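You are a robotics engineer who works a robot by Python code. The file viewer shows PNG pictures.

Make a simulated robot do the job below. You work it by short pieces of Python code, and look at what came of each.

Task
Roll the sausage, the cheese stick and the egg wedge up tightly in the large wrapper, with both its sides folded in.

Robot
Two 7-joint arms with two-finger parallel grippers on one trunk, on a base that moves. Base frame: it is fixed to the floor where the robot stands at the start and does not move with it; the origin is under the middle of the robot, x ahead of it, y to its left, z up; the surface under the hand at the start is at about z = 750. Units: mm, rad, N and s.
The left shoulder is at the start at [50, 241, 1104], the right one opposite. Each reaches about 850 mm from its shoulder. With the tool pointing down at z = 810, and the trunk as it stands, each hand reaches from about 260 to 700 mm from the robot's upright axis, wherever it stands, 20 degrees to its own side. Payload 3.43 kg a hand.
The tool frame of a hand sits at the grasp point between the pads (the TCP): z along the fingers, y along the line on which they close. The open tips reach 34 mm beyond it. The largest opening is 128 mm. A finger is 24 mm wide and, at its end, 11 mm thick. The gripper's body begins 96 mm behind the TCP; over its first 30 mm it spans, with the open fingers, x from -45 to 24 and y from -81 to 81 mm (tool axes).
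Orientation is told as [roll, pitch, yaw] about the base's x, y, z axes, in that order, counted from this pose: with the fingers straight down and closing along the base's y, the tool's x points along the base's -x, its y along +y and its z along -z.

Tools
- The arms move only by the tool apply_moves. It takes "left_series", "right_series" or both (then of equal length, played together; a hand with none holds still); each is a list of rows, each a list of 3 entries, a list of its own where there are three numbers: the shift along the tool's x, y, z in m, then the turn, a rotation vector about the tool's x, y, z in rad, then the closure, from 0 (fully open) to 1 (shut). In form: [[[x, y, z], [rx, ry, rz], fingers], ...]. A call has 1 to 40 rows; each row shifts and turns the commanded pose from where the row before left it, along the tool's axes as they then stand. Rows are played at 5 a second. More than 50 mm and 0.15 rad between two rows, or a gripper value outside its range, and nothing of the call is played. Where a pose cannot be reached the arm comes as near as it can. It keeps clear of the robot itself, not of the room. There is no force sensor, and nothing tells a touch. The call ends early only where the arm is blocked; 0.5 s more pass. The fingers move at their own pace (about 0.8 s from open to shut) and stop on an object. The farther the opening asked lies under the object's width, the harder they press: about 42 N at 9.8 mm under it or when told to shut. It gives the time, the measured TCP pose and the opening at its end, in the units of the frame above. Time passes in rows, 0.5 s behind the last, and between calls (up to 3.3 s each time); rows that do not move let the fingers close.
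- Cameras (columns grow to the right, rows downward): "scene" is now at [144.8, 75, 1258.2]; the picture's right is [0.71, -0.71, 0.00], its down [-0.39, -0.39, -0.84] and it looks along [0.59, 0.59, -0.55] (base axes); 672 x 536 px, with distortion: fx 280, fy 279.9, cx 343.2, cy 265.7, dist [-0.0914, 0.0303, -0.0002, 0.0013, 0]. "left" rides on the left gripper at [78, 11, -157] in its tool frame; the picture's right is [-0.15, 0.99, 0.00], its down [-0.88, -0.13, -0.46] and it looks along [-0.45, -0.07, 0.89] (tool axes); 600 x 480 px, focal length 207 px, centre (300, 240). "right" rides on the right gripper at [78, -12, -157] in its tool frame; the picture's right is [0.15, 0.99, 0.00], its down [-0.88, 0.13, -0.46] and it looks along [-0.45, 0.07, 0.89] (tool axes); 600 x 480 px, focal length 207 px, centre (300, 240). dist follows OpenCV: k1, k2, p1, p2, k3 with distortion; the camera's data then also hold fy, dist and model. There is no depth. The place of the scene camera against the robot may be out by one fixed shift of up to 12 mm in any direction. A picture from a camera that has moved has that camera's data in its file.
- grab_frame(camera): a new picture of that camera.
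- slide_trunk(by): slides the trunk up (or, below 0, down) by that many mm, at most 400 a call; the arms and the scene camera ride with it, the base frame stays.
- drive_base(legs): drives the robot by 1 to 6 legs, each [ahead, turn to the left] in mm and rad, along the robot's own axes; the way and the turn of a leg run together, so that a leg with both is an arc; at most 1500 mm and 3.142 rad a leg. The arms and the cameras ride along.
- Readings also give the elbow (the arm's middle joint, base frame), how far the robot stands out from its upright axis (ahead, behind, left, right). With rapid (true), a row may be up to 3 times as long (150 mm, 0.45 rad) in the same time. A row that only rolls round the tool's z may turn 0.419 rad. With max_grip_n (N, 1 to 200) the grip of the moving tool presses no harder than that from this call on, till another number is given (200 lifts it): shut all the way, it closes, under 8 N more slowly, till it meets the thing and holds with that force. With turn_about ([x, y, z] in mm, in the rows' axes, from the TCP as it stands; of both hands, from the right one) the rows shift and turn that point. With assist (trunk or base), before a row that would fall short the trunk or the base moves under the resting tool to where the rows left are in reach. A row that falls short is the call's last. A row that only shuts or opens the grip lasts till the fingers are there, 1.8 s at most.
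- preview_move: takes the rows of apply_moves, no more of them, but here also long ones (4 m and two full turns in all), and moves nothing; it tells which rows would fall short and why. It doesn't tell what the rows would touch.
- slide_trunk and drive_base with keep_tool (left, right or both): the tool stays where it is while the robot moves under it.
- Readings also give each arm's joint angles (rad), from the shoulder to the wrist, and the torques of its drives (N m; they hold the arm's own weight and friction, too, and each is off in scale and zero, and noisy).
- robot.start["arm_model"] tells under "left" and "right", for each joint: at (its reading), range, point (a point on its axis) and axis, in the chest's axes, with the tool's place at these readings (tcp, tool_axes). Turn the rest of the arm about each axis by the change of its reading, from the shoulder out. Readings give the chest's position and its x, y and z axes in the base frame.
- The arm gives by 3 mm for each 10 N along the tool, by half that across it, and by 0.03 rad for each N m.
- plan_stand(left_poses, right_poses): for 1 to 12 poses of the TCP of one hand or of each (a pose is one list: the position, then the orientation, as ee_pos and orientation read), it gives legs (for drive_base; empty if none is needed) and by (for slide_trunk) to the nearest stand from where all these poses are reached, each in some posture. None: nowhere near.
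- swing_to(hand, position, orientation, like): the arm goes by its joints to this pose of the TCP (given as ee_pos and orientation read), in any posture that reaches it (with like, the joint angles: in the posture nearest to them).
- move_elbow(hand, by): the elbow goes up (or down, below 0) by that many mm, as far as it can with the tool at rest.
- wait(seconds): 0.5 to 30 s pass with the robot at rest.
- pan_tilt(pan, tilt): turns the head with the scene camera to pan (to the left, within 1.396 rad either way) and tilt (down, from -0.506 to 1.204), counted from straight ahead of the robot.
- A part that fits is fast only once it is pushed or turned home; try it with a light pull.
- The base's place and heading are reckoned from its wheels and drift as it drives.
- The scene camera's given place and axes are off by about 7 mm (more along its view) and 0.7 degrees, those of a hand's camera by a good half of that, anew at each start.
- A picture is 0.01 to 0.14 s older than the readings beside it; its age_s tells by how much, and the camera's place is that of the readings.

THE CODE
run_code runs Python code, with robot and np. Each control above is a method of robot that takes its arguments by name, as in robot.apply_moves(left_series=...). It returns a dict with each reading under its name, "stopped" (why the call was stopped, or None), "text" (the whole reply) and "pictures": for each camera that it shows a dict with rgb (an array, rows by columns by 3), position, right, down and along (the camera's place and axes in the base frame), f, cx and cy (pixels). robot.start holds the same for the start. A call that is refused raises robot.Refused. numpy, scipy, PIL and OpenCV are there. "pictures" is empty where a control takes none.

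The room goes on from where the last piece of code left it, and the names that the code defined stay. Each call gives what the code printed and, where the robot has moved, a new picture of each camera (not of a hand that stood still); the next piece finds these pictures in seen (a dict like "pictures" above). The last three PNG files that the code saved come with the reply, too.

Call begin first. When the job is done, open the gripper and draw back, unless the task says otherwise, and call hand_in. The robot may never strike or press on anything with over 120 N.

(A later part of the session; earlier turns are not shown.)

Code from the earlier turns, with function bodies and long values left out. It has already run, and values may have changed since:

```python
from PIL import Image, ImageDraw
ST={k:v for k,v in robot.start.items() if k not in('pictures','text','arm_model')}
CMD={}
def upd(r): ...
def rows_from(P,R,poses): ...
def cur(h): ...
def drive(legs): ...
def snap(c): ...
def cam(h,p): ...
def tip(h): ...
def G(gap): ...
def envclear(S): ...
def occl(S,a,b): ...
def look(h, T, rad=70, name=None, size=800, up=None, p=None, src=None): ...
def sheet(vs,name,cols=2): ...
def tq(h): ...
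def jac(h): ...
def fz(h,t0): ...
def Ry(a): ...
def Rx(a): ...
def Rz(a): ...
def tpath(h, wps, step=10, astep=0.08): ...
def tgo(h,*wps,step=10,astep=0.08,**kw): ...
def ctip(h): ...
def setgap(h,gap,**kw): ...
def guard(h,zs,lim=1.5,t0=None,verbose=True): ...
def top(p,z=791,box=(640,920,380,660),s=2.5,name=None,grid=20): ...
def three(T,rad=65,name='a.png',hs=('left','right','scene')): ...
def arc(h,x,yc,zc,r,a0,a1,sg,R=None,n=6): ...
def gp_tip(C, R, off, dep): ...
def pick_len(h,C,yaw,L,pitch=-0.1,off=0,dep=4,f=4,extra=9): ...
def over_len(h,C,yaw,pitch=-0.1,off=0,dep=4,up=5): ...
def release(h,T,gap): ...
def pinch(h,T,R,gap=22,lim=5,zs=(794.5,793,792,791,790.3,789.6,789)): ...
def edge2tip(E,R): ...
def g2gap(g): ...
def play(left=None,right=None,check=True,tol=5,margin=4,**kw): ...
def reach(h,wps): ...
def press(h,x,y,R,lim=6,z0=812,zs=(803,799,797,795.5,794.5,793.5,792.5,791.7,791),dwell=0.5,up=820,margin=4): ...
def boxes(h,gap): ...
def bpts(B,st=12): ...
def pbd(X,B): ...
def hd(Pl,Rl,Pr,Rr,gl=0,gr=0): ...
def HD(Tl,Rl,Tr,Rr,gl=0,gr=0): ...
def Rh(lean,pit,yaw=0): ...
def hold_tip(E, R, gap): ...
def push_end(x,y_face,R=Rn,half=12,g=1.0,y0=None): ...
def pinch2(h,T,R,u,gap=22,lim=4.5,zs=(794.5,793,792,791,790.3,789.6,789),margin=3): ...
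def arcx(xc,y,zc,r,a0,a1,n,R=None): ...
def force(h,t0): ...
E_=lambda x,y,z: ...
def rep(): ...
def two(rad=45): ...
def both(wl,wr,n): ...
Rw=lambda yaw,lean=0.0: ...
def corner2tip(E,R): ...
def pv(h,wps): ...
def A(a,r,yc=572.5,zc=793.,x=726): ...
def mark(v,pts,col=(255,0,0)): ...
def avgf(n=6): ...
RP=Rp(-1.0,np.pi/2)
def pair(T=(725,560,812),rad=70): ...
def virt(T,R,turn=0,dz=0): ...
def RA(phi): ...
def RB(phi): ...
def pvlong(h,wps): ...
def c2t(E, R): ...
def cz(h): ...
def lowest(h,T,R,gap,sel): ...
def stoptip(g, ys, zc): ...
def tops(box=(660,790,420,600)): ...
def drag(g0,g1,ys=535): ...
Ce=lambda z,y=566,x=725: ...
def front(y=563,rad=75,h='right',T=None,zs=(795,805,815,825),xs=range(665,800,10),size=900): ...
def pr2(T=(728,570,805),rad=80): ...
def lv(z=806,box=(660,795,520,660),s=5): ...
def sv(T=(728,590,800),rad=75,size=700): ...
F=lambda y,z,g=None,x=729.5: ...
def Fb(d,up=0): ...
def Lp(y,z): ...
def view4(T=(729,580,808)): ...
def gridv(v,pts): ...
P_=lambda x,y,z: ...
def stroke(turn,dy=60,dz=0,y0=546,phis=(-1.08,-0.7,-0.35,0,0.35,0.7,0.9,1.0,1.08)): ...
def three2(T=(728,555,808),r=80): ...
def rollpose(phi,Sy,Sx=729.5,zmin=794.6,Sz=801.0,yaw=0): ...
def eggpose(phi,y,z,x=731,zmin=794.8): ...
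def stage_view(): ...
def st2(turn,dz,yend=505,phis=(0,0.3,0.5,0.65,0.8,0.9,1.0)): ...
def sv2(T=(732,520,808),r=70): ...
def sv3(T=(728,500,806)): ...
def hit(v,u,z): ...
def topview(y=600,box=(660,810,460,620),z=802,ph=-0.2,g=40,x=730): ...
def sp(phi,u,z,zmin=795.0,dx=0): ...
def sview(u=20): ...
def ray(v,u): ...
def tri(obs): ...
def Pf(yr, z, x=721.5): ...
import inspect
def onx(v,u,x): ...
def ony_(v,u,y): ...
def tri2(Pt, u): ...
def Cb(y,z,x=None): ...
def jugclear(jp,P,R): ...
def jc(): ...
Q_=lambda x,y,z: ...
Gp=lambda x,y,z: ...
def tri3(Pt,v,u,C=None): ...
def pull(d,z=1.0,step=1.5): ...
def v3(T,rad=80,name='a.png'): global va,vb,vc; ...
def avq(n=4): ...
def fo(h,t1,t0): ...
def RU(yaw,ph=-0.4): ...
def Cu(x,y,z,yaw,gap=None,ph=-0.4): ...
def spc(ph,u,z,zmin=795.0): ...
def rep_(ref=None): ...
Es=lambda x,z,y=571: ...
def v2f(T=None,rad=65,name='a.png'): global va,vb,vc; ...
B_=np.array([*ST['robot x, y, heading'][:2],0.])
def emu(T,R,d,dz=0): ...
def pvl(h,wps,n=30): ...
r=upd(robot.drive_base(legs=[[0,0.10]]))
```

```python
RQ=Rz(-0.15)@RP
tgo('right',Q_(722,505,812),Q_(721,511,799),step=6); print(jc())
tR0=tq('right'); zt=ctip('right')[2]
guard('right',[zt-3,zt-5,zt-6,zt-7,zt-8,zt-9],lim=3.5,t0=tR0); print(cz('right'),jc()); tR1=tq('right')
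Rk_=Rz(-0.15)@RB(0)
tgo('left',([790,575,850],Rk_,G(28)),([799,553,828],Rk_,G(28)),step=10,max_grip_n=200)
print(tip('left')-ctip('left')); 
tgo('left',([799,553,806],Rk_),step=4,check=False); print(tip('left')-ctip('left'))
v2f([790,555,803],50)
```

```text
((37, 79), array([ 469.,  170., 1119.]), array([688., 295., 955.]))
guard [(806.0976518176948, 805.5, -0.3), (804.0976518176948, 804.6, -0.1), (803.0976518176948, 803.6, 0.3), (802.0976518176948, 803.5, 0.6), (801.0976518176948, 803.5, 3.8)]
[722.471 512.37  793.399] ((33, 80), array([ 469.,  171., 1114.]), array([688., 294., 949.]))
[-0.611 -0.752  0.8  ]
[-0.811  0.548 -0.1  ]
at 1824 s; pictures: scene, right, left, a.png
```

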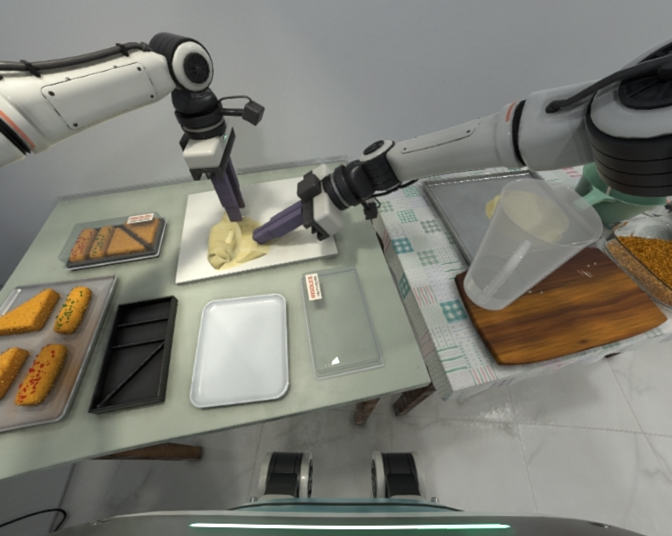

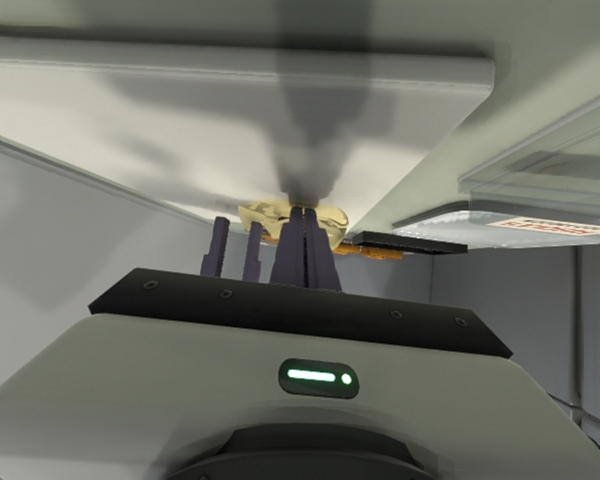

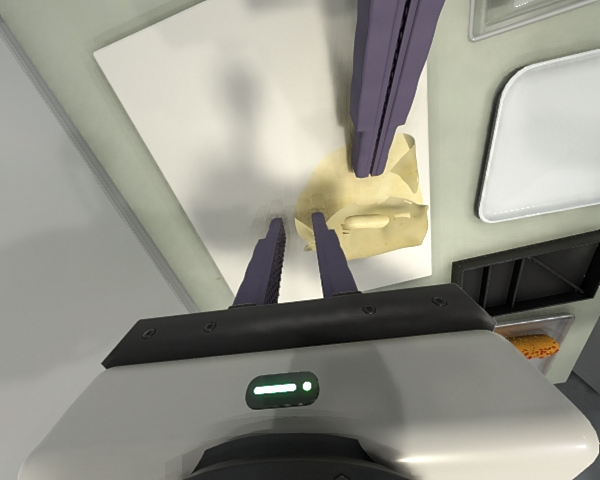

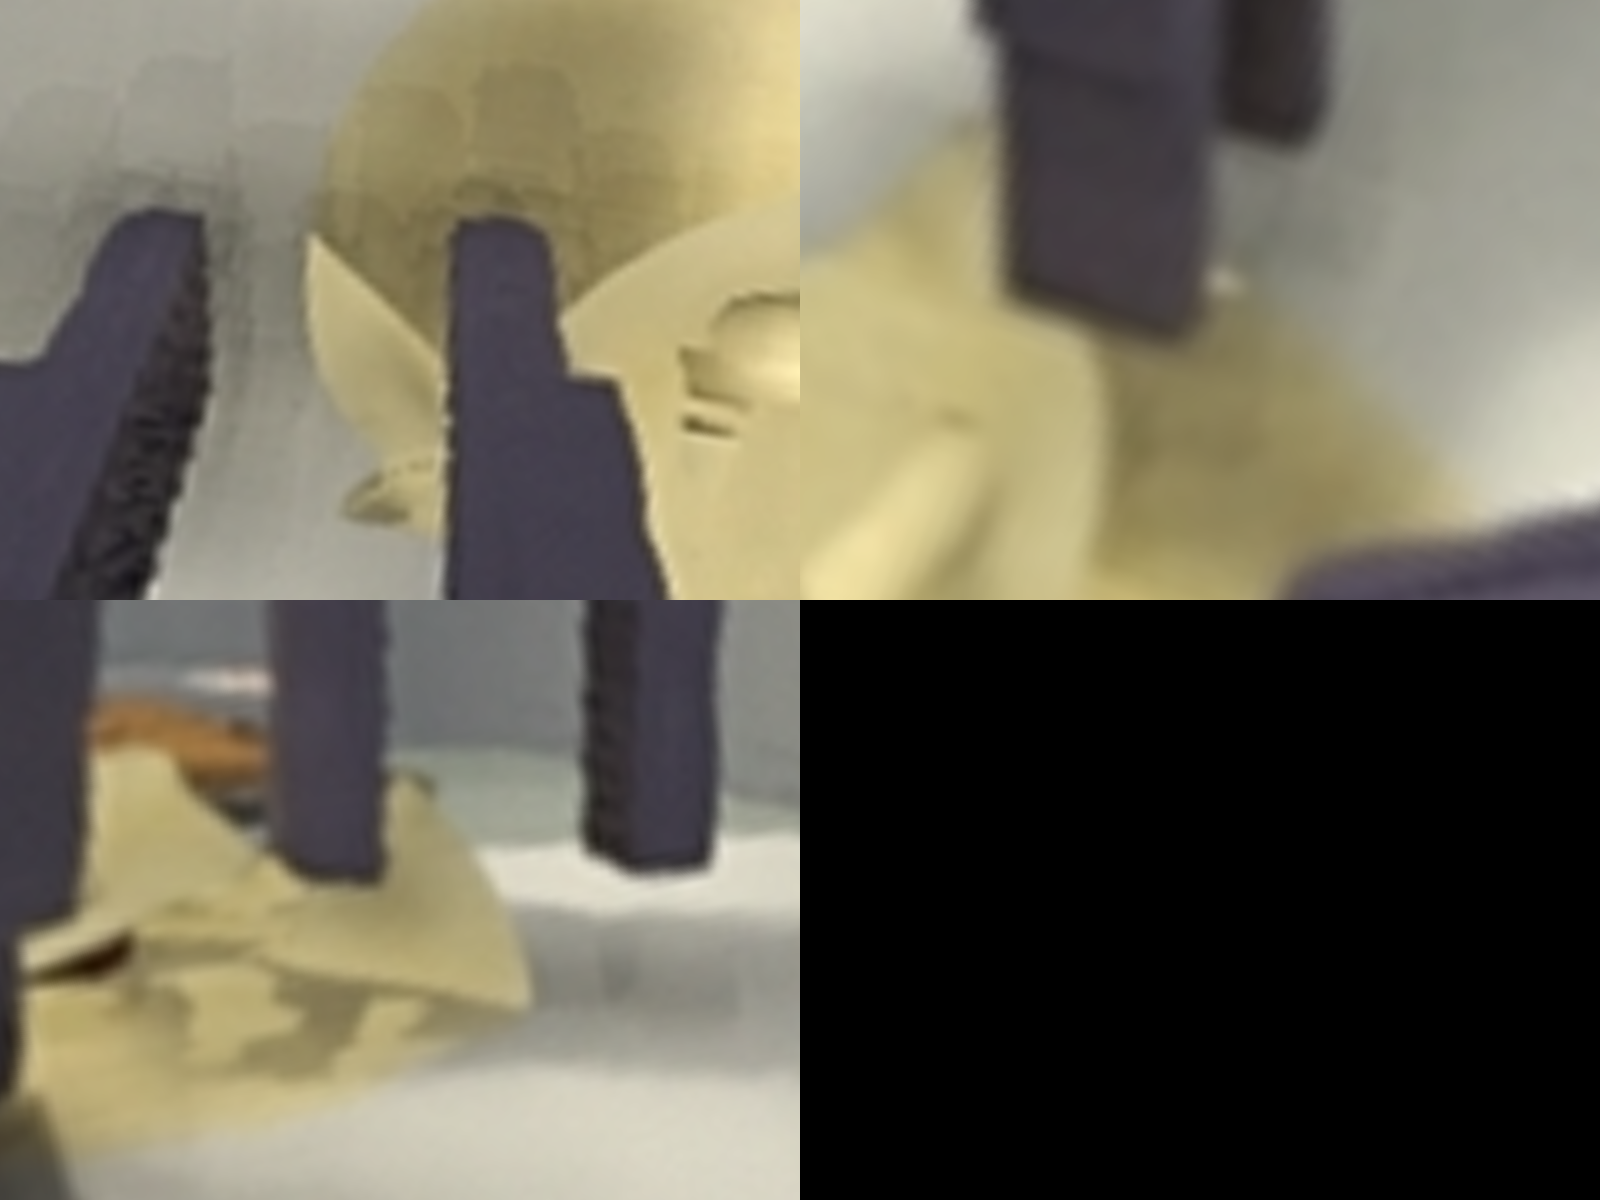

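```python
u_=-np.array([np.cos(-0.15),np.sin(-0.15),0])
ok_=pinch2('left',[799.5,552.5],Rk_,u_,gap=28,lim=1.5,zs=(795.5,794.5,793.7,793,792.3,791.6))
v2f([790,555,803],50)
```

```text
z 791.6 [800.589 551.248 794.2  ] f 1.3
pinch gap 2.7 [789.101 553.785 794.6  ] [-0.003, 0.0, 1.42]
at 1834 s; pictures: scene, left, a.png
```

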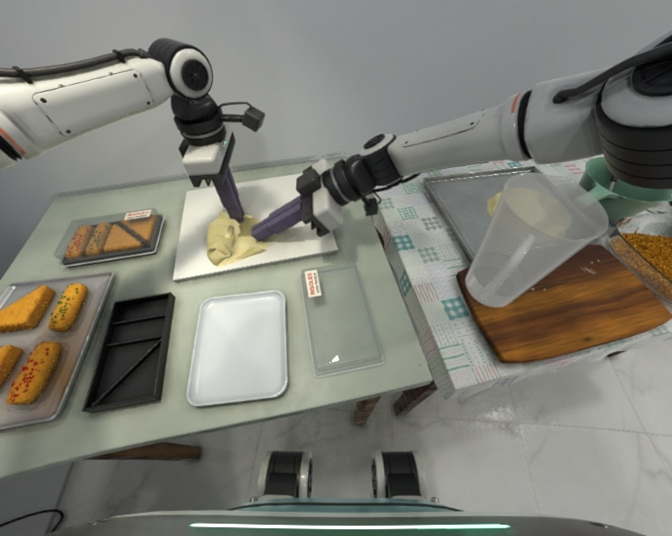

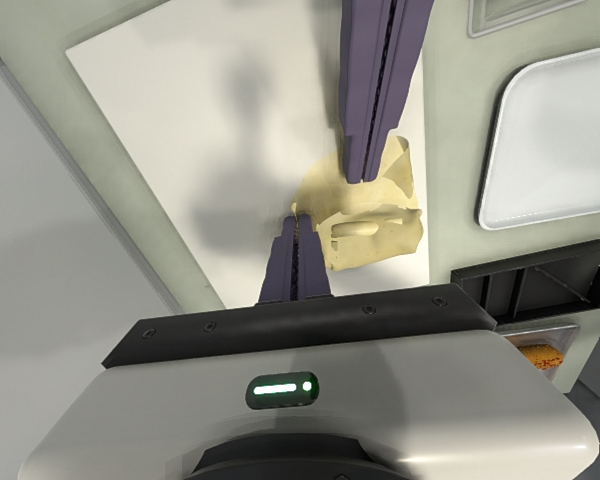

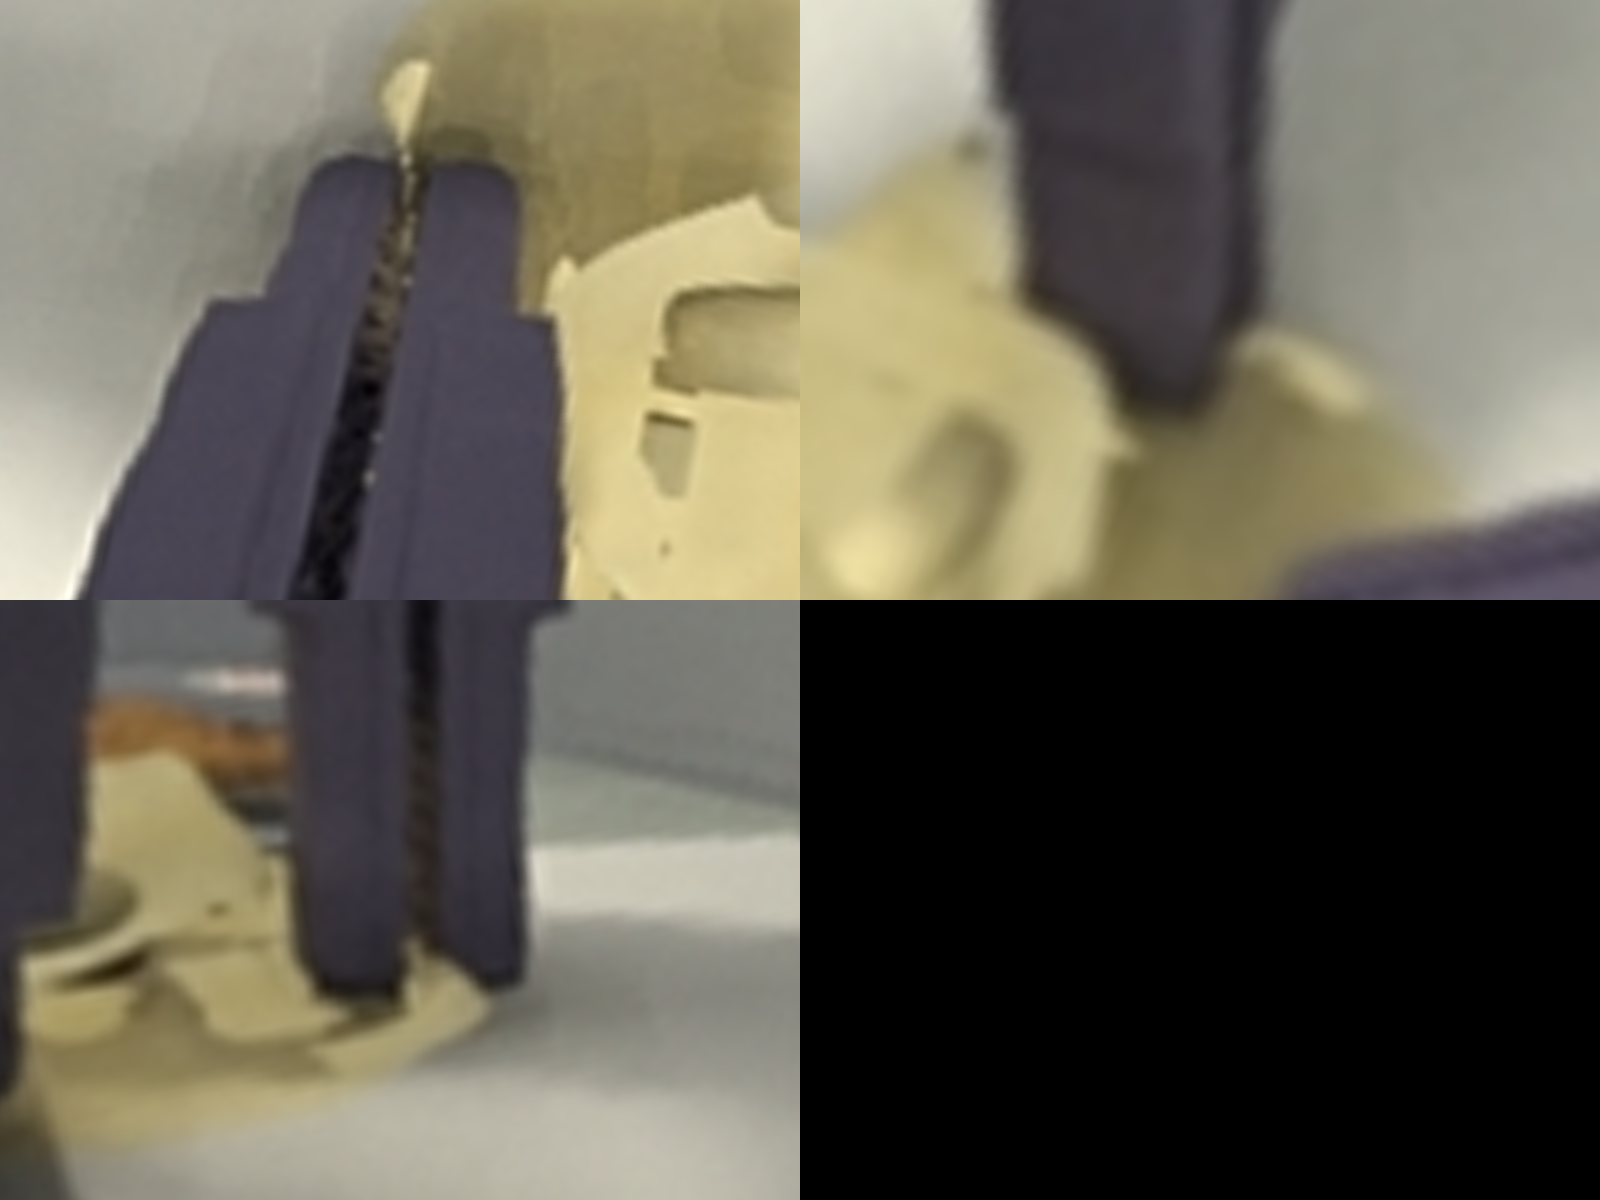

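```python
CMD['left']=(CMD['left'][0]+np.array([0,0,2.0]),CMD['left'][1]); 
e=np.array([0,0,0.])
Ry_=lambda a: Rz(a)@RB(0)
tgo('left',([786,555,806],Ry_(-0.1)),([778,557,814],Ry_(0.0)),([767,560,817],Ry_(0.1)),step=3,check=False)
print(tip('left'),tip('left')-ctip('left'),ST['left_finger_gap'])
v2f([765,550,805],60,'b.png')
tgo('left',([752,562,814],Ry_(0.2)),step=3,check=False)
print(tip('left'),tip('left')-ctip('left'),ST['left_finger_gap'])
v2f([755,545,805],65)
```

```text
[766.624 559.705 815.6  ] [-0.376 -0.295 -1.4  ] 2.7
[751.447 562.013 813.2  ] [-0.553  0.013 -0.8  ] 2.7
at 1839 s; pictures: scene, left, b.png, a.png
```

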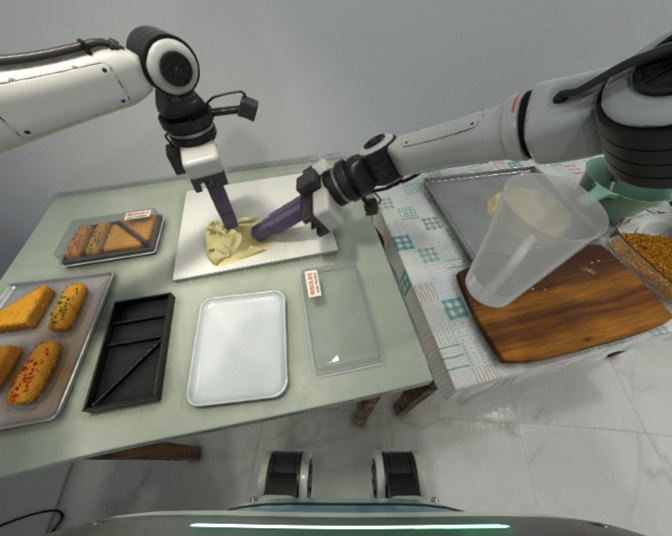

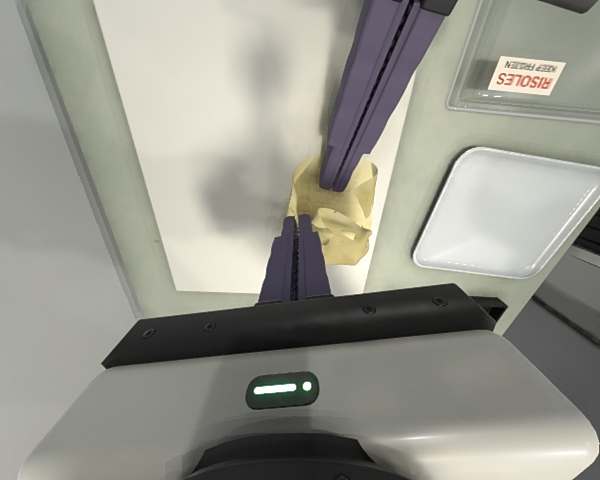

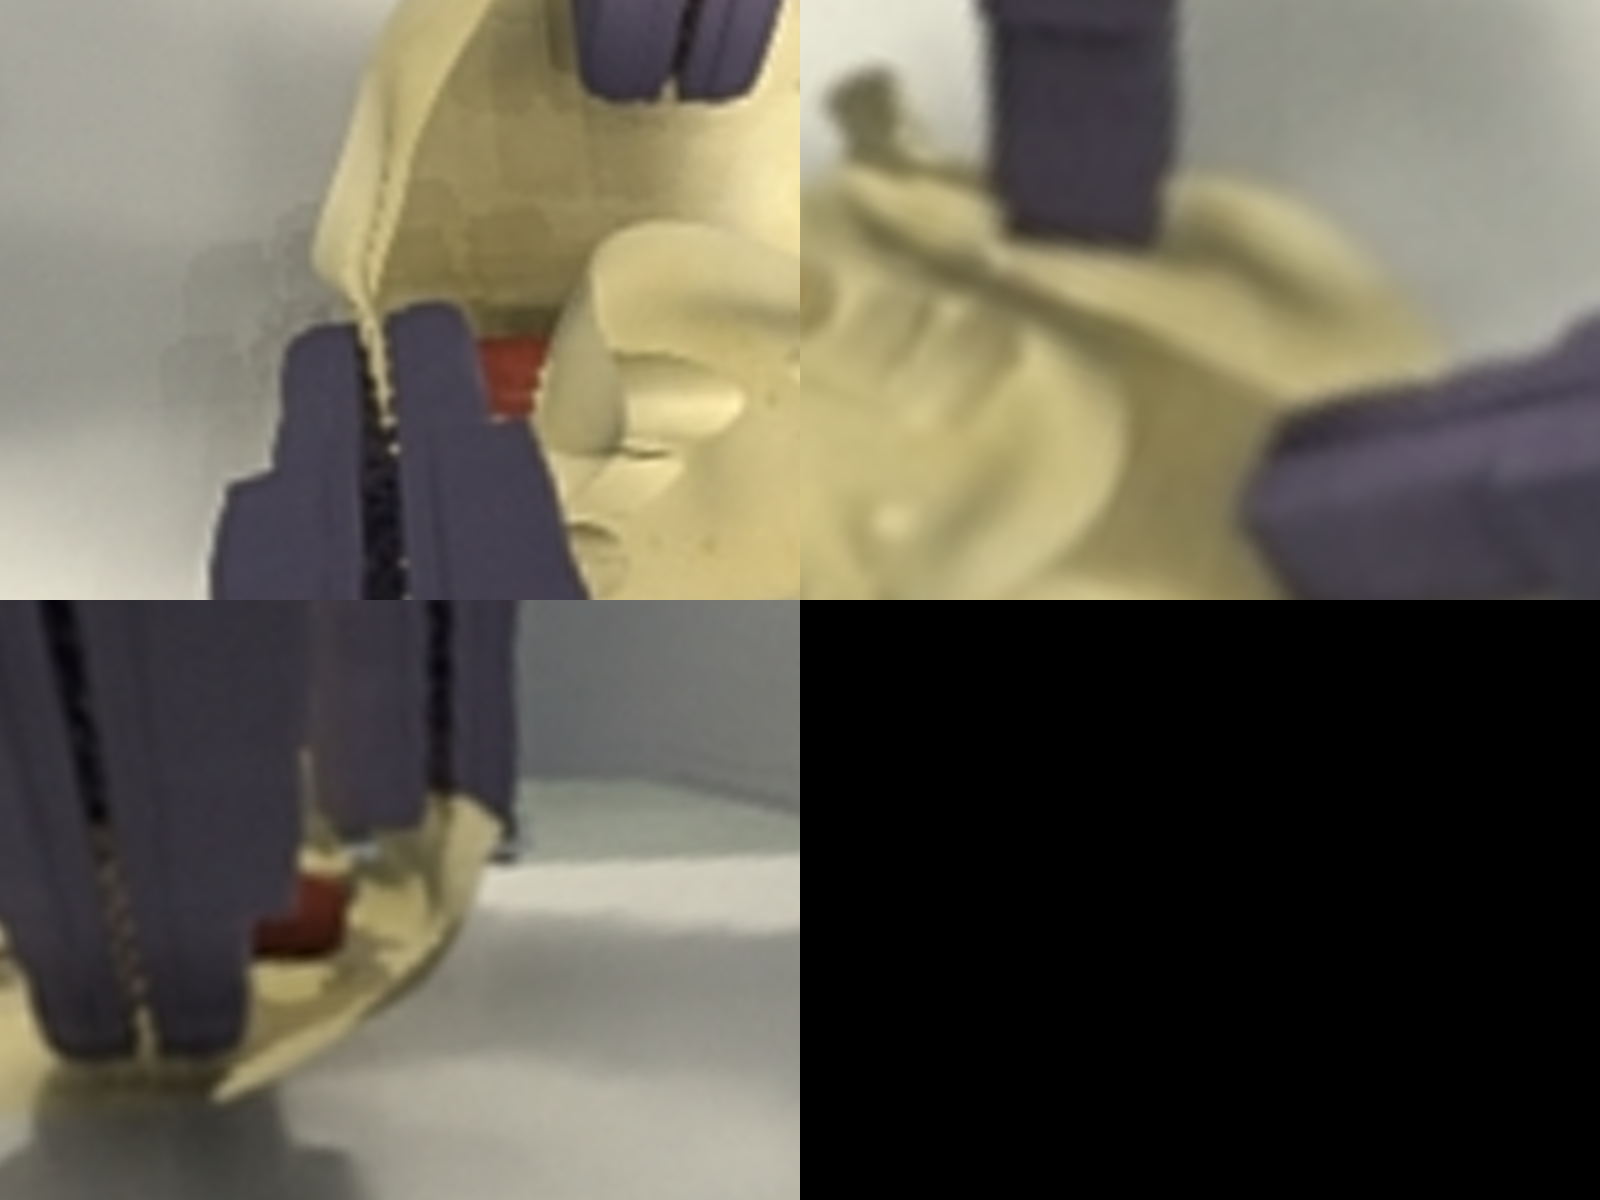

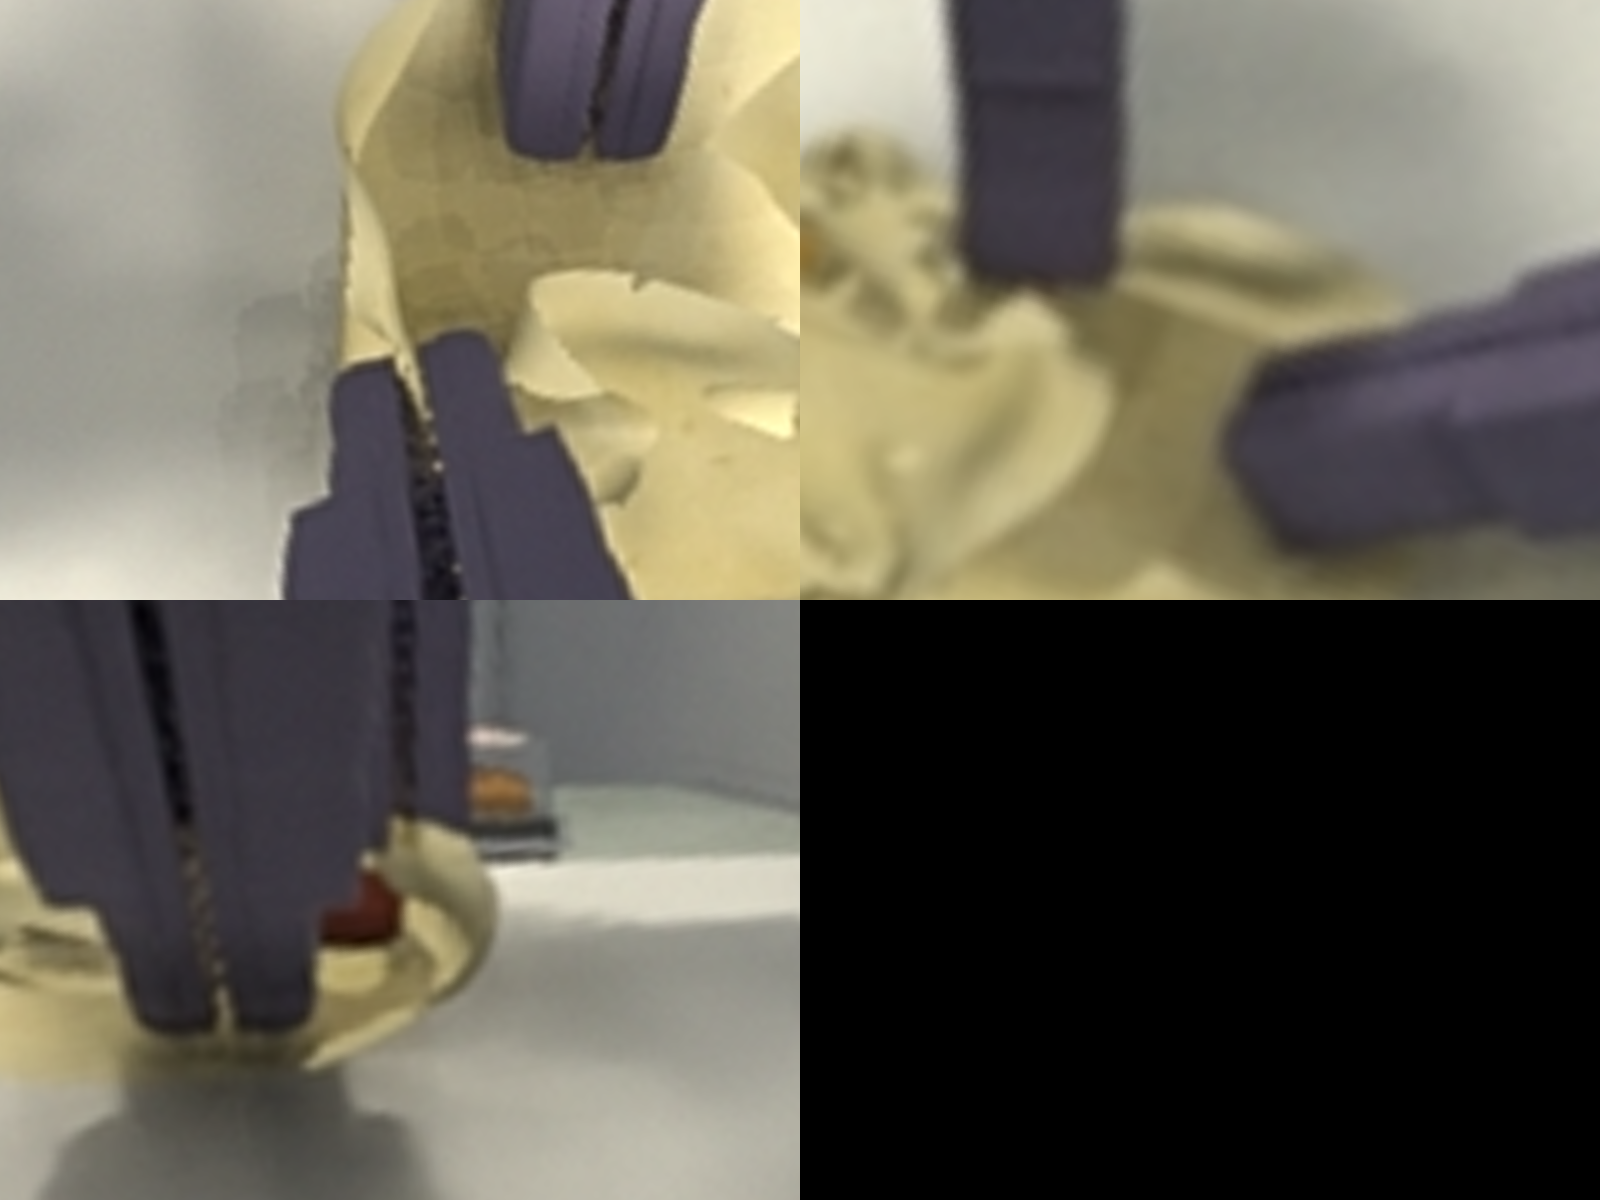

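```python
import inspect
print(tip('left'),tip('right'),ST['left_finger_gap'])
v3((730,565,803),85,'a.png')
ps=snap('scene'); Image.fromarray(look('scene',(730,570,803),80,p=ps)['rgb']).save('b.png')
pl=cam('left',snap('left')); Image.fromarray(pl['rgb']).resize((1200,960),Image.BICUBIC).save('c.png')
```

```text
[751.447 562.013 813.2  ] [723.61  518.831 803.659] 2.7
at 1839 s; pictures: a.png, b.png, c.png
```

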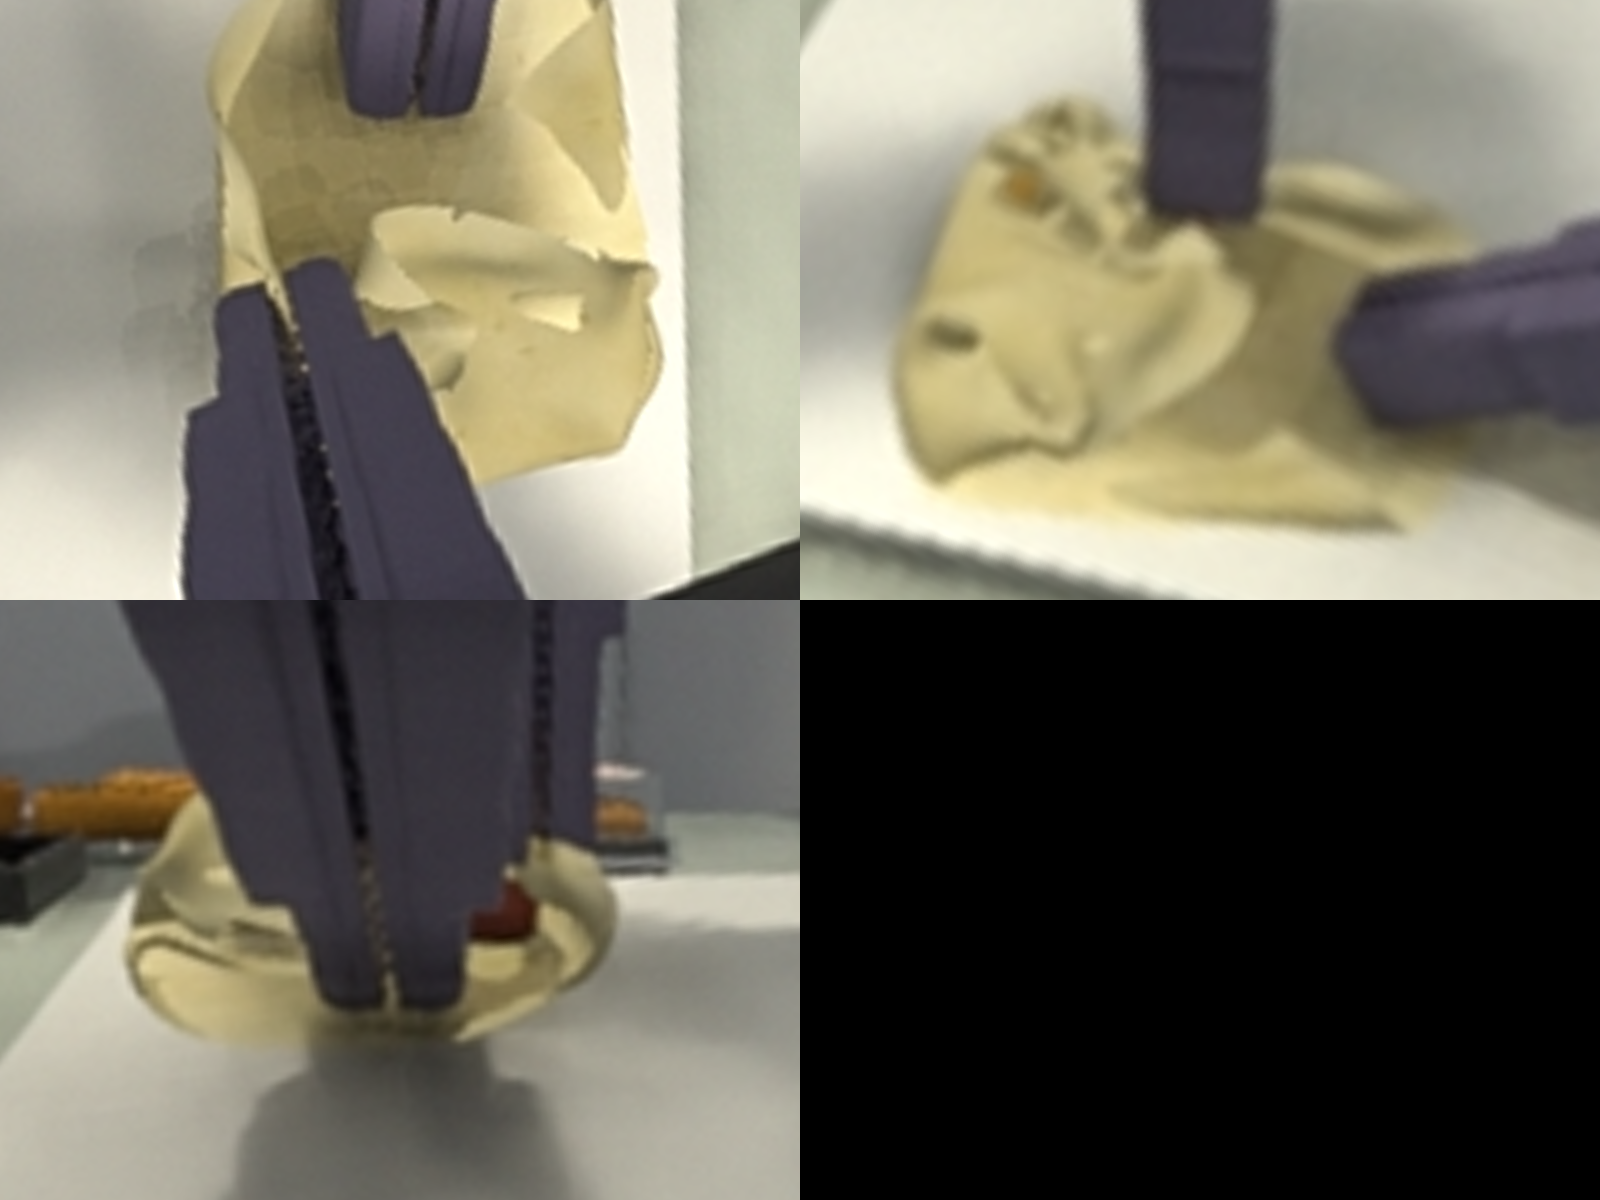

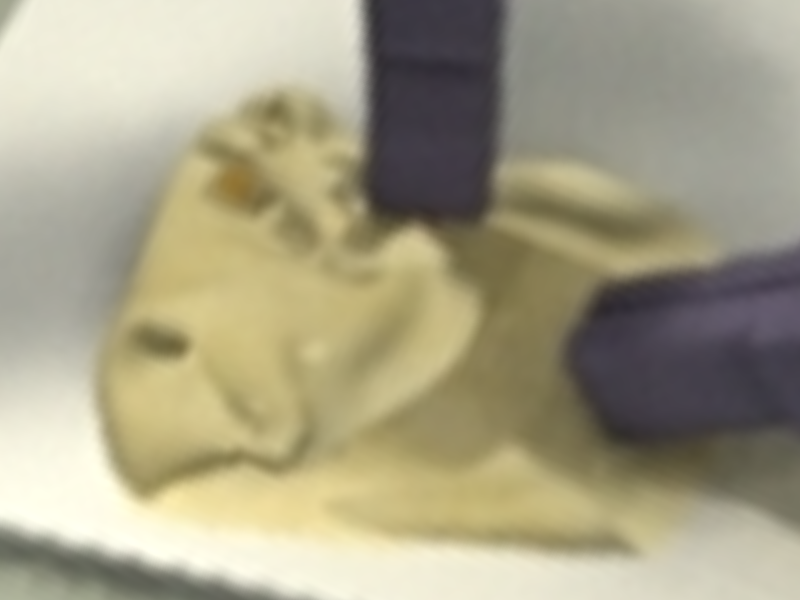

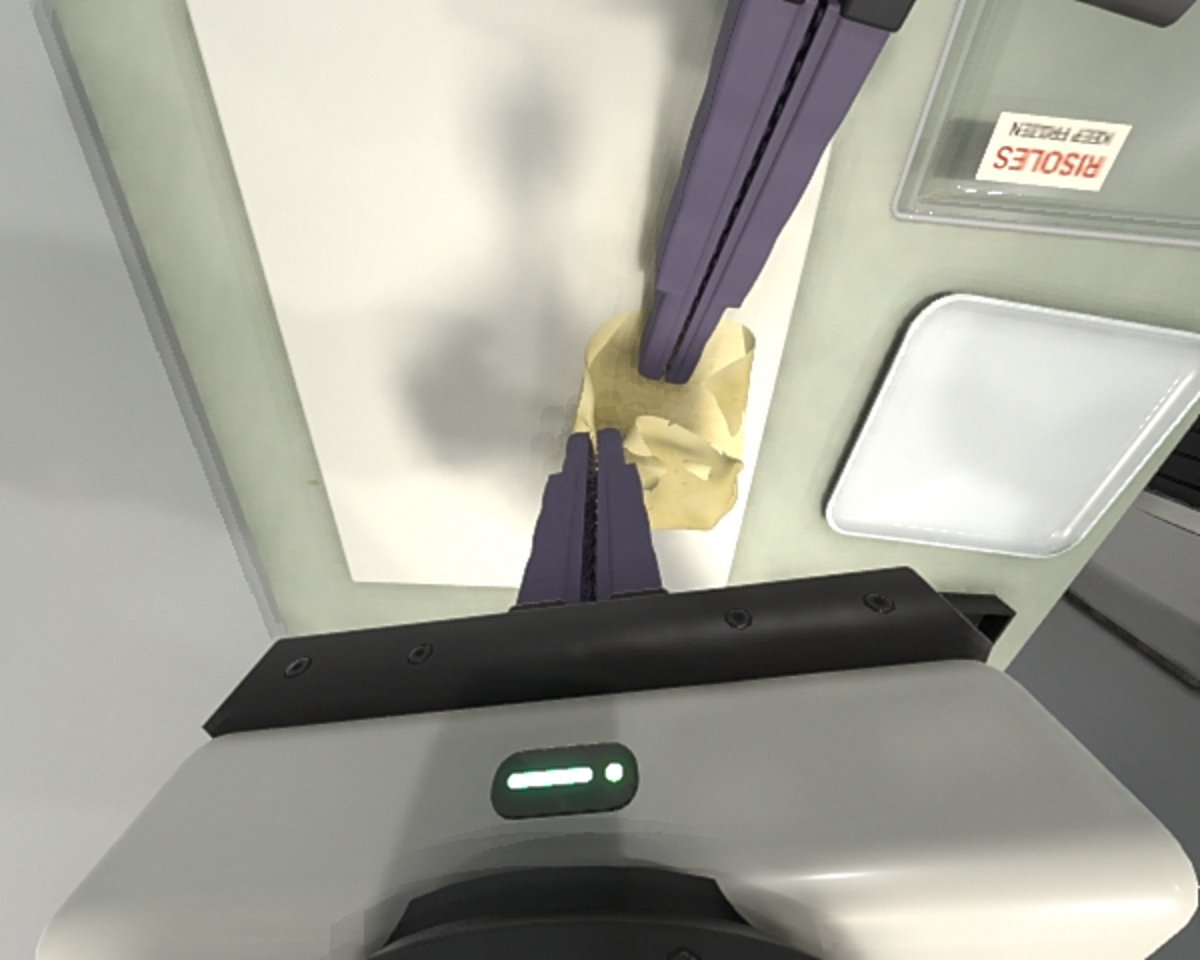

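```python
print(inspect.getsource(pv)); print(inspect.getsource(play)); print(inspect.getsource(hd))
CMD.pop('right',None)
tgo('right',Q_(722,512,800),Q_(724,510,822),step=8)
RQ=Rz(-0.2)@RP
tgo('right',Q_(760,508,824),Q_(790,518,822),Q_(788,526,806),step=10)
print(tip('right'),jc(),hd())
v3((745,550,803),75,'a.png')
```

```text
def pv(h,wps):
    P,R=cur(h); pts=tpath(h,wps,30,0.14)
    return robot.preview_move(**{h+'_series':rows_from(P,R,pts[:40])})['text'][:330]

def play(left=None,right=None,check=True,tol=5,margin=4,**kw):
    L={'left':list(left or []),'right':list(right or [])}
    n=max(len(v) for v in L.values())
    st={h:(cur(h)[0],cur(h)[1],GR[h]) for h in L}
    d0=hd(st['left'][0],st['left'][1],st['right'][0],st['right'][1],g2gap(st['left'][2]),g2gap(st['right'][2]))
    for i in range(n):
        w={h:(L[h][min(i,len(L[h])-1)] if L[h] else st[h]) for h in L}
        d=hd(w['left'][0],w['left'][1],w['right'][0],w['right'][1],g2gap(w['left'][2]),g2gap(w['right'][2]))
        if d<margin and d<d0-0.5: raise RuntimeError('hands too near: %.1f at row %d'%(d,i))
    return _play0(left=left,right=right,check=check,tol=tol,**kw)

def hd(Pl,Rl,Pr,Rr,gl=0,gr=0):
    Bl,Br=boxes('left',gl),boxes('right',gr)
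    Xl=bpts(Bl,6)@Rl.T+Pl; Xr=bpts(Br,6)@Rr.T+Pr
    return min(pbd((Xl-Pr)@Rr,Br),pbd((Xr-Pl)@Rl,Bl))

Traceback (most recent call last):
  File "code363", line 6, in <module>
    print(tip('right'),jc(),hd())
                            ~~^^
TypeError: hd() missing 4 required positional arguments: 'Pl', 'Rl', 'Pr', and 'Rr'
at 1842 s; pictures: scene, right
```

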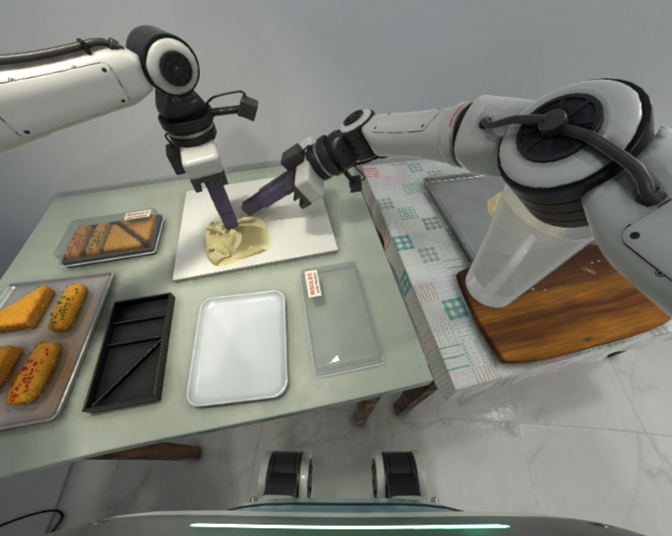

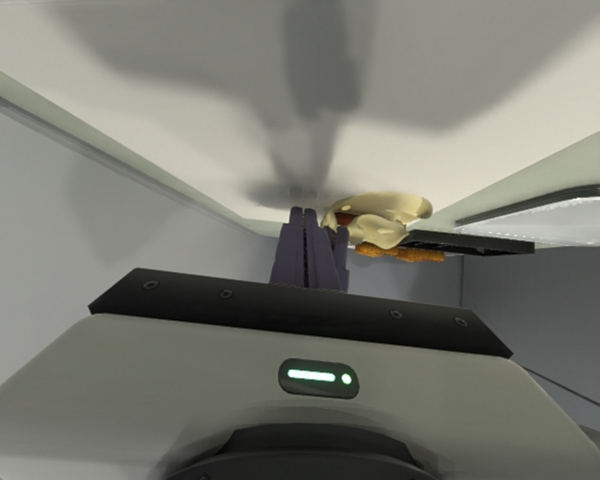

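```python
print(tip('right'),jc())
v3((740,555,803),75,'a.png')
```

```text
[788.036 531.583 812.96 ] ((53, 129), array([ 476.,  231., 1077.]), array([742., 311., 962.]))
at 1842 s; pictures: a.png
```

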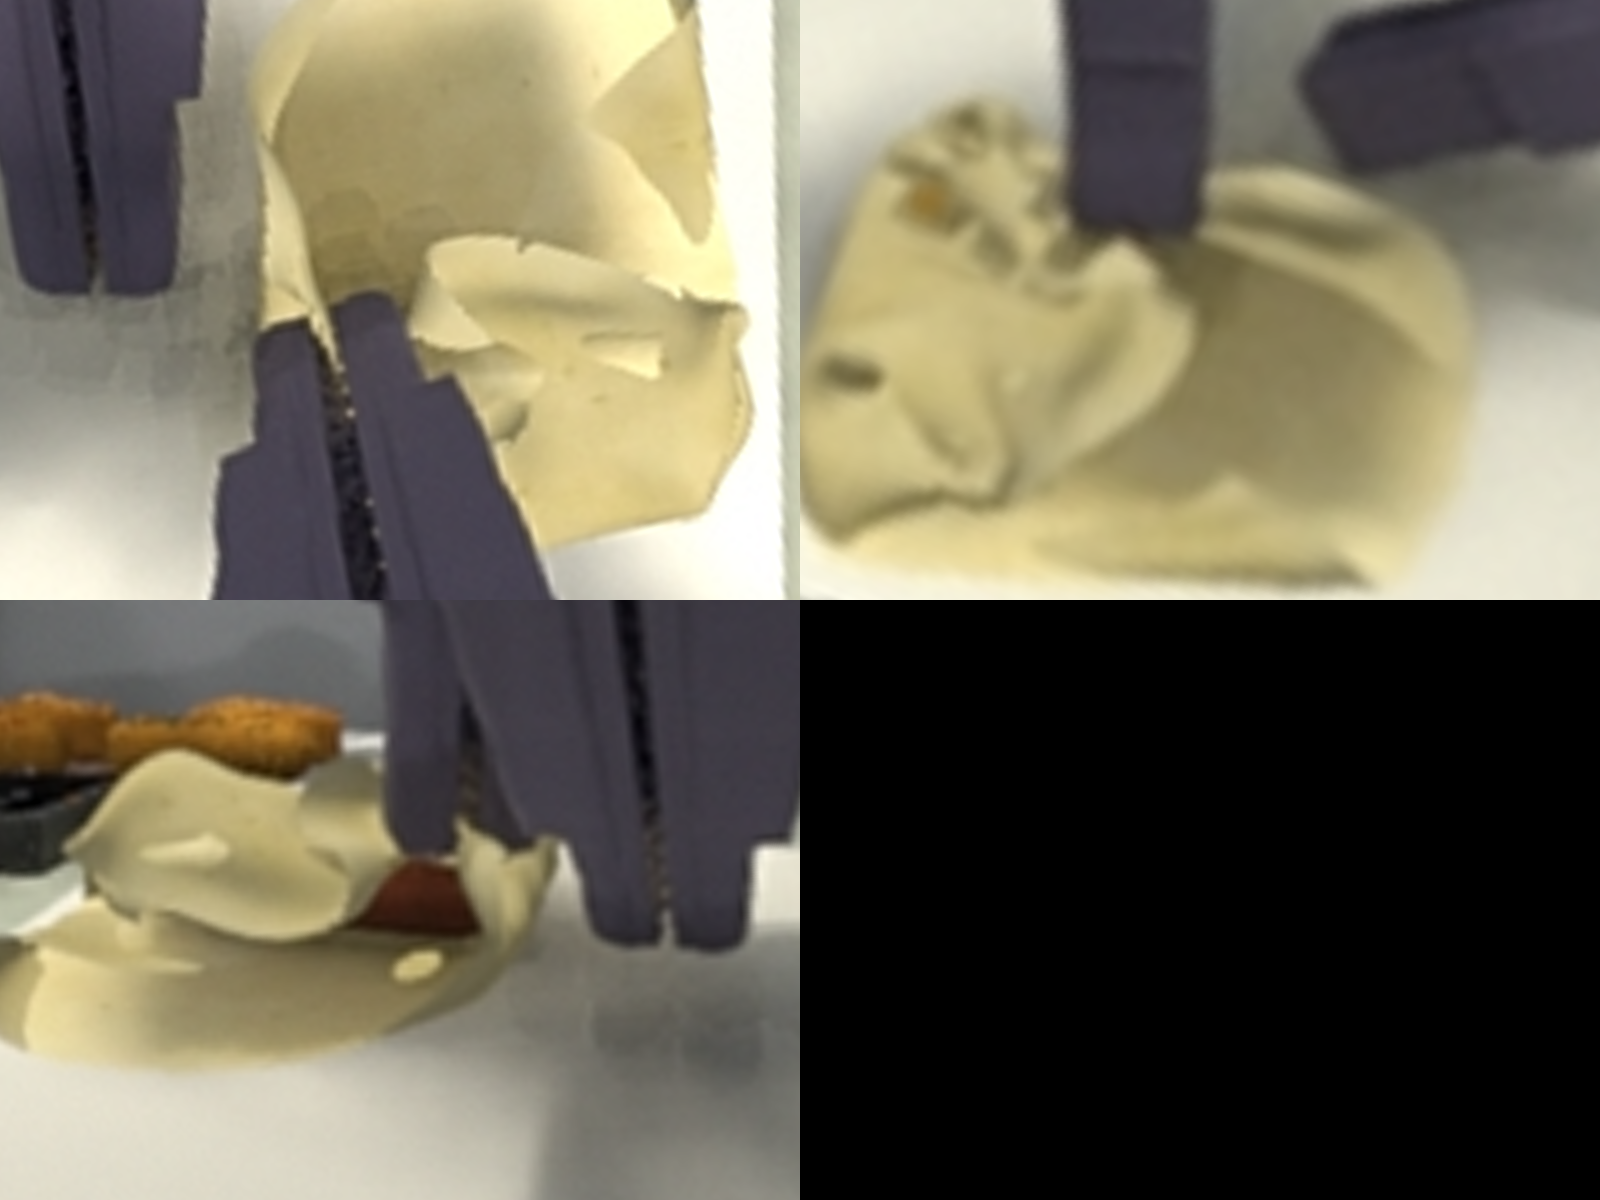

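```python
tgo('right',Q_(775,527,807),Q_(762,528,805),Q_(754,528,801),step=4)
print(tip('right'),tip('left'))
v3((740,555,803),75,'a.png')
```

```text
[755.08  533.431 810.445] [751.18 561.9  813.1 ]
at 1845 s; pictures: scene, right, a.png
```

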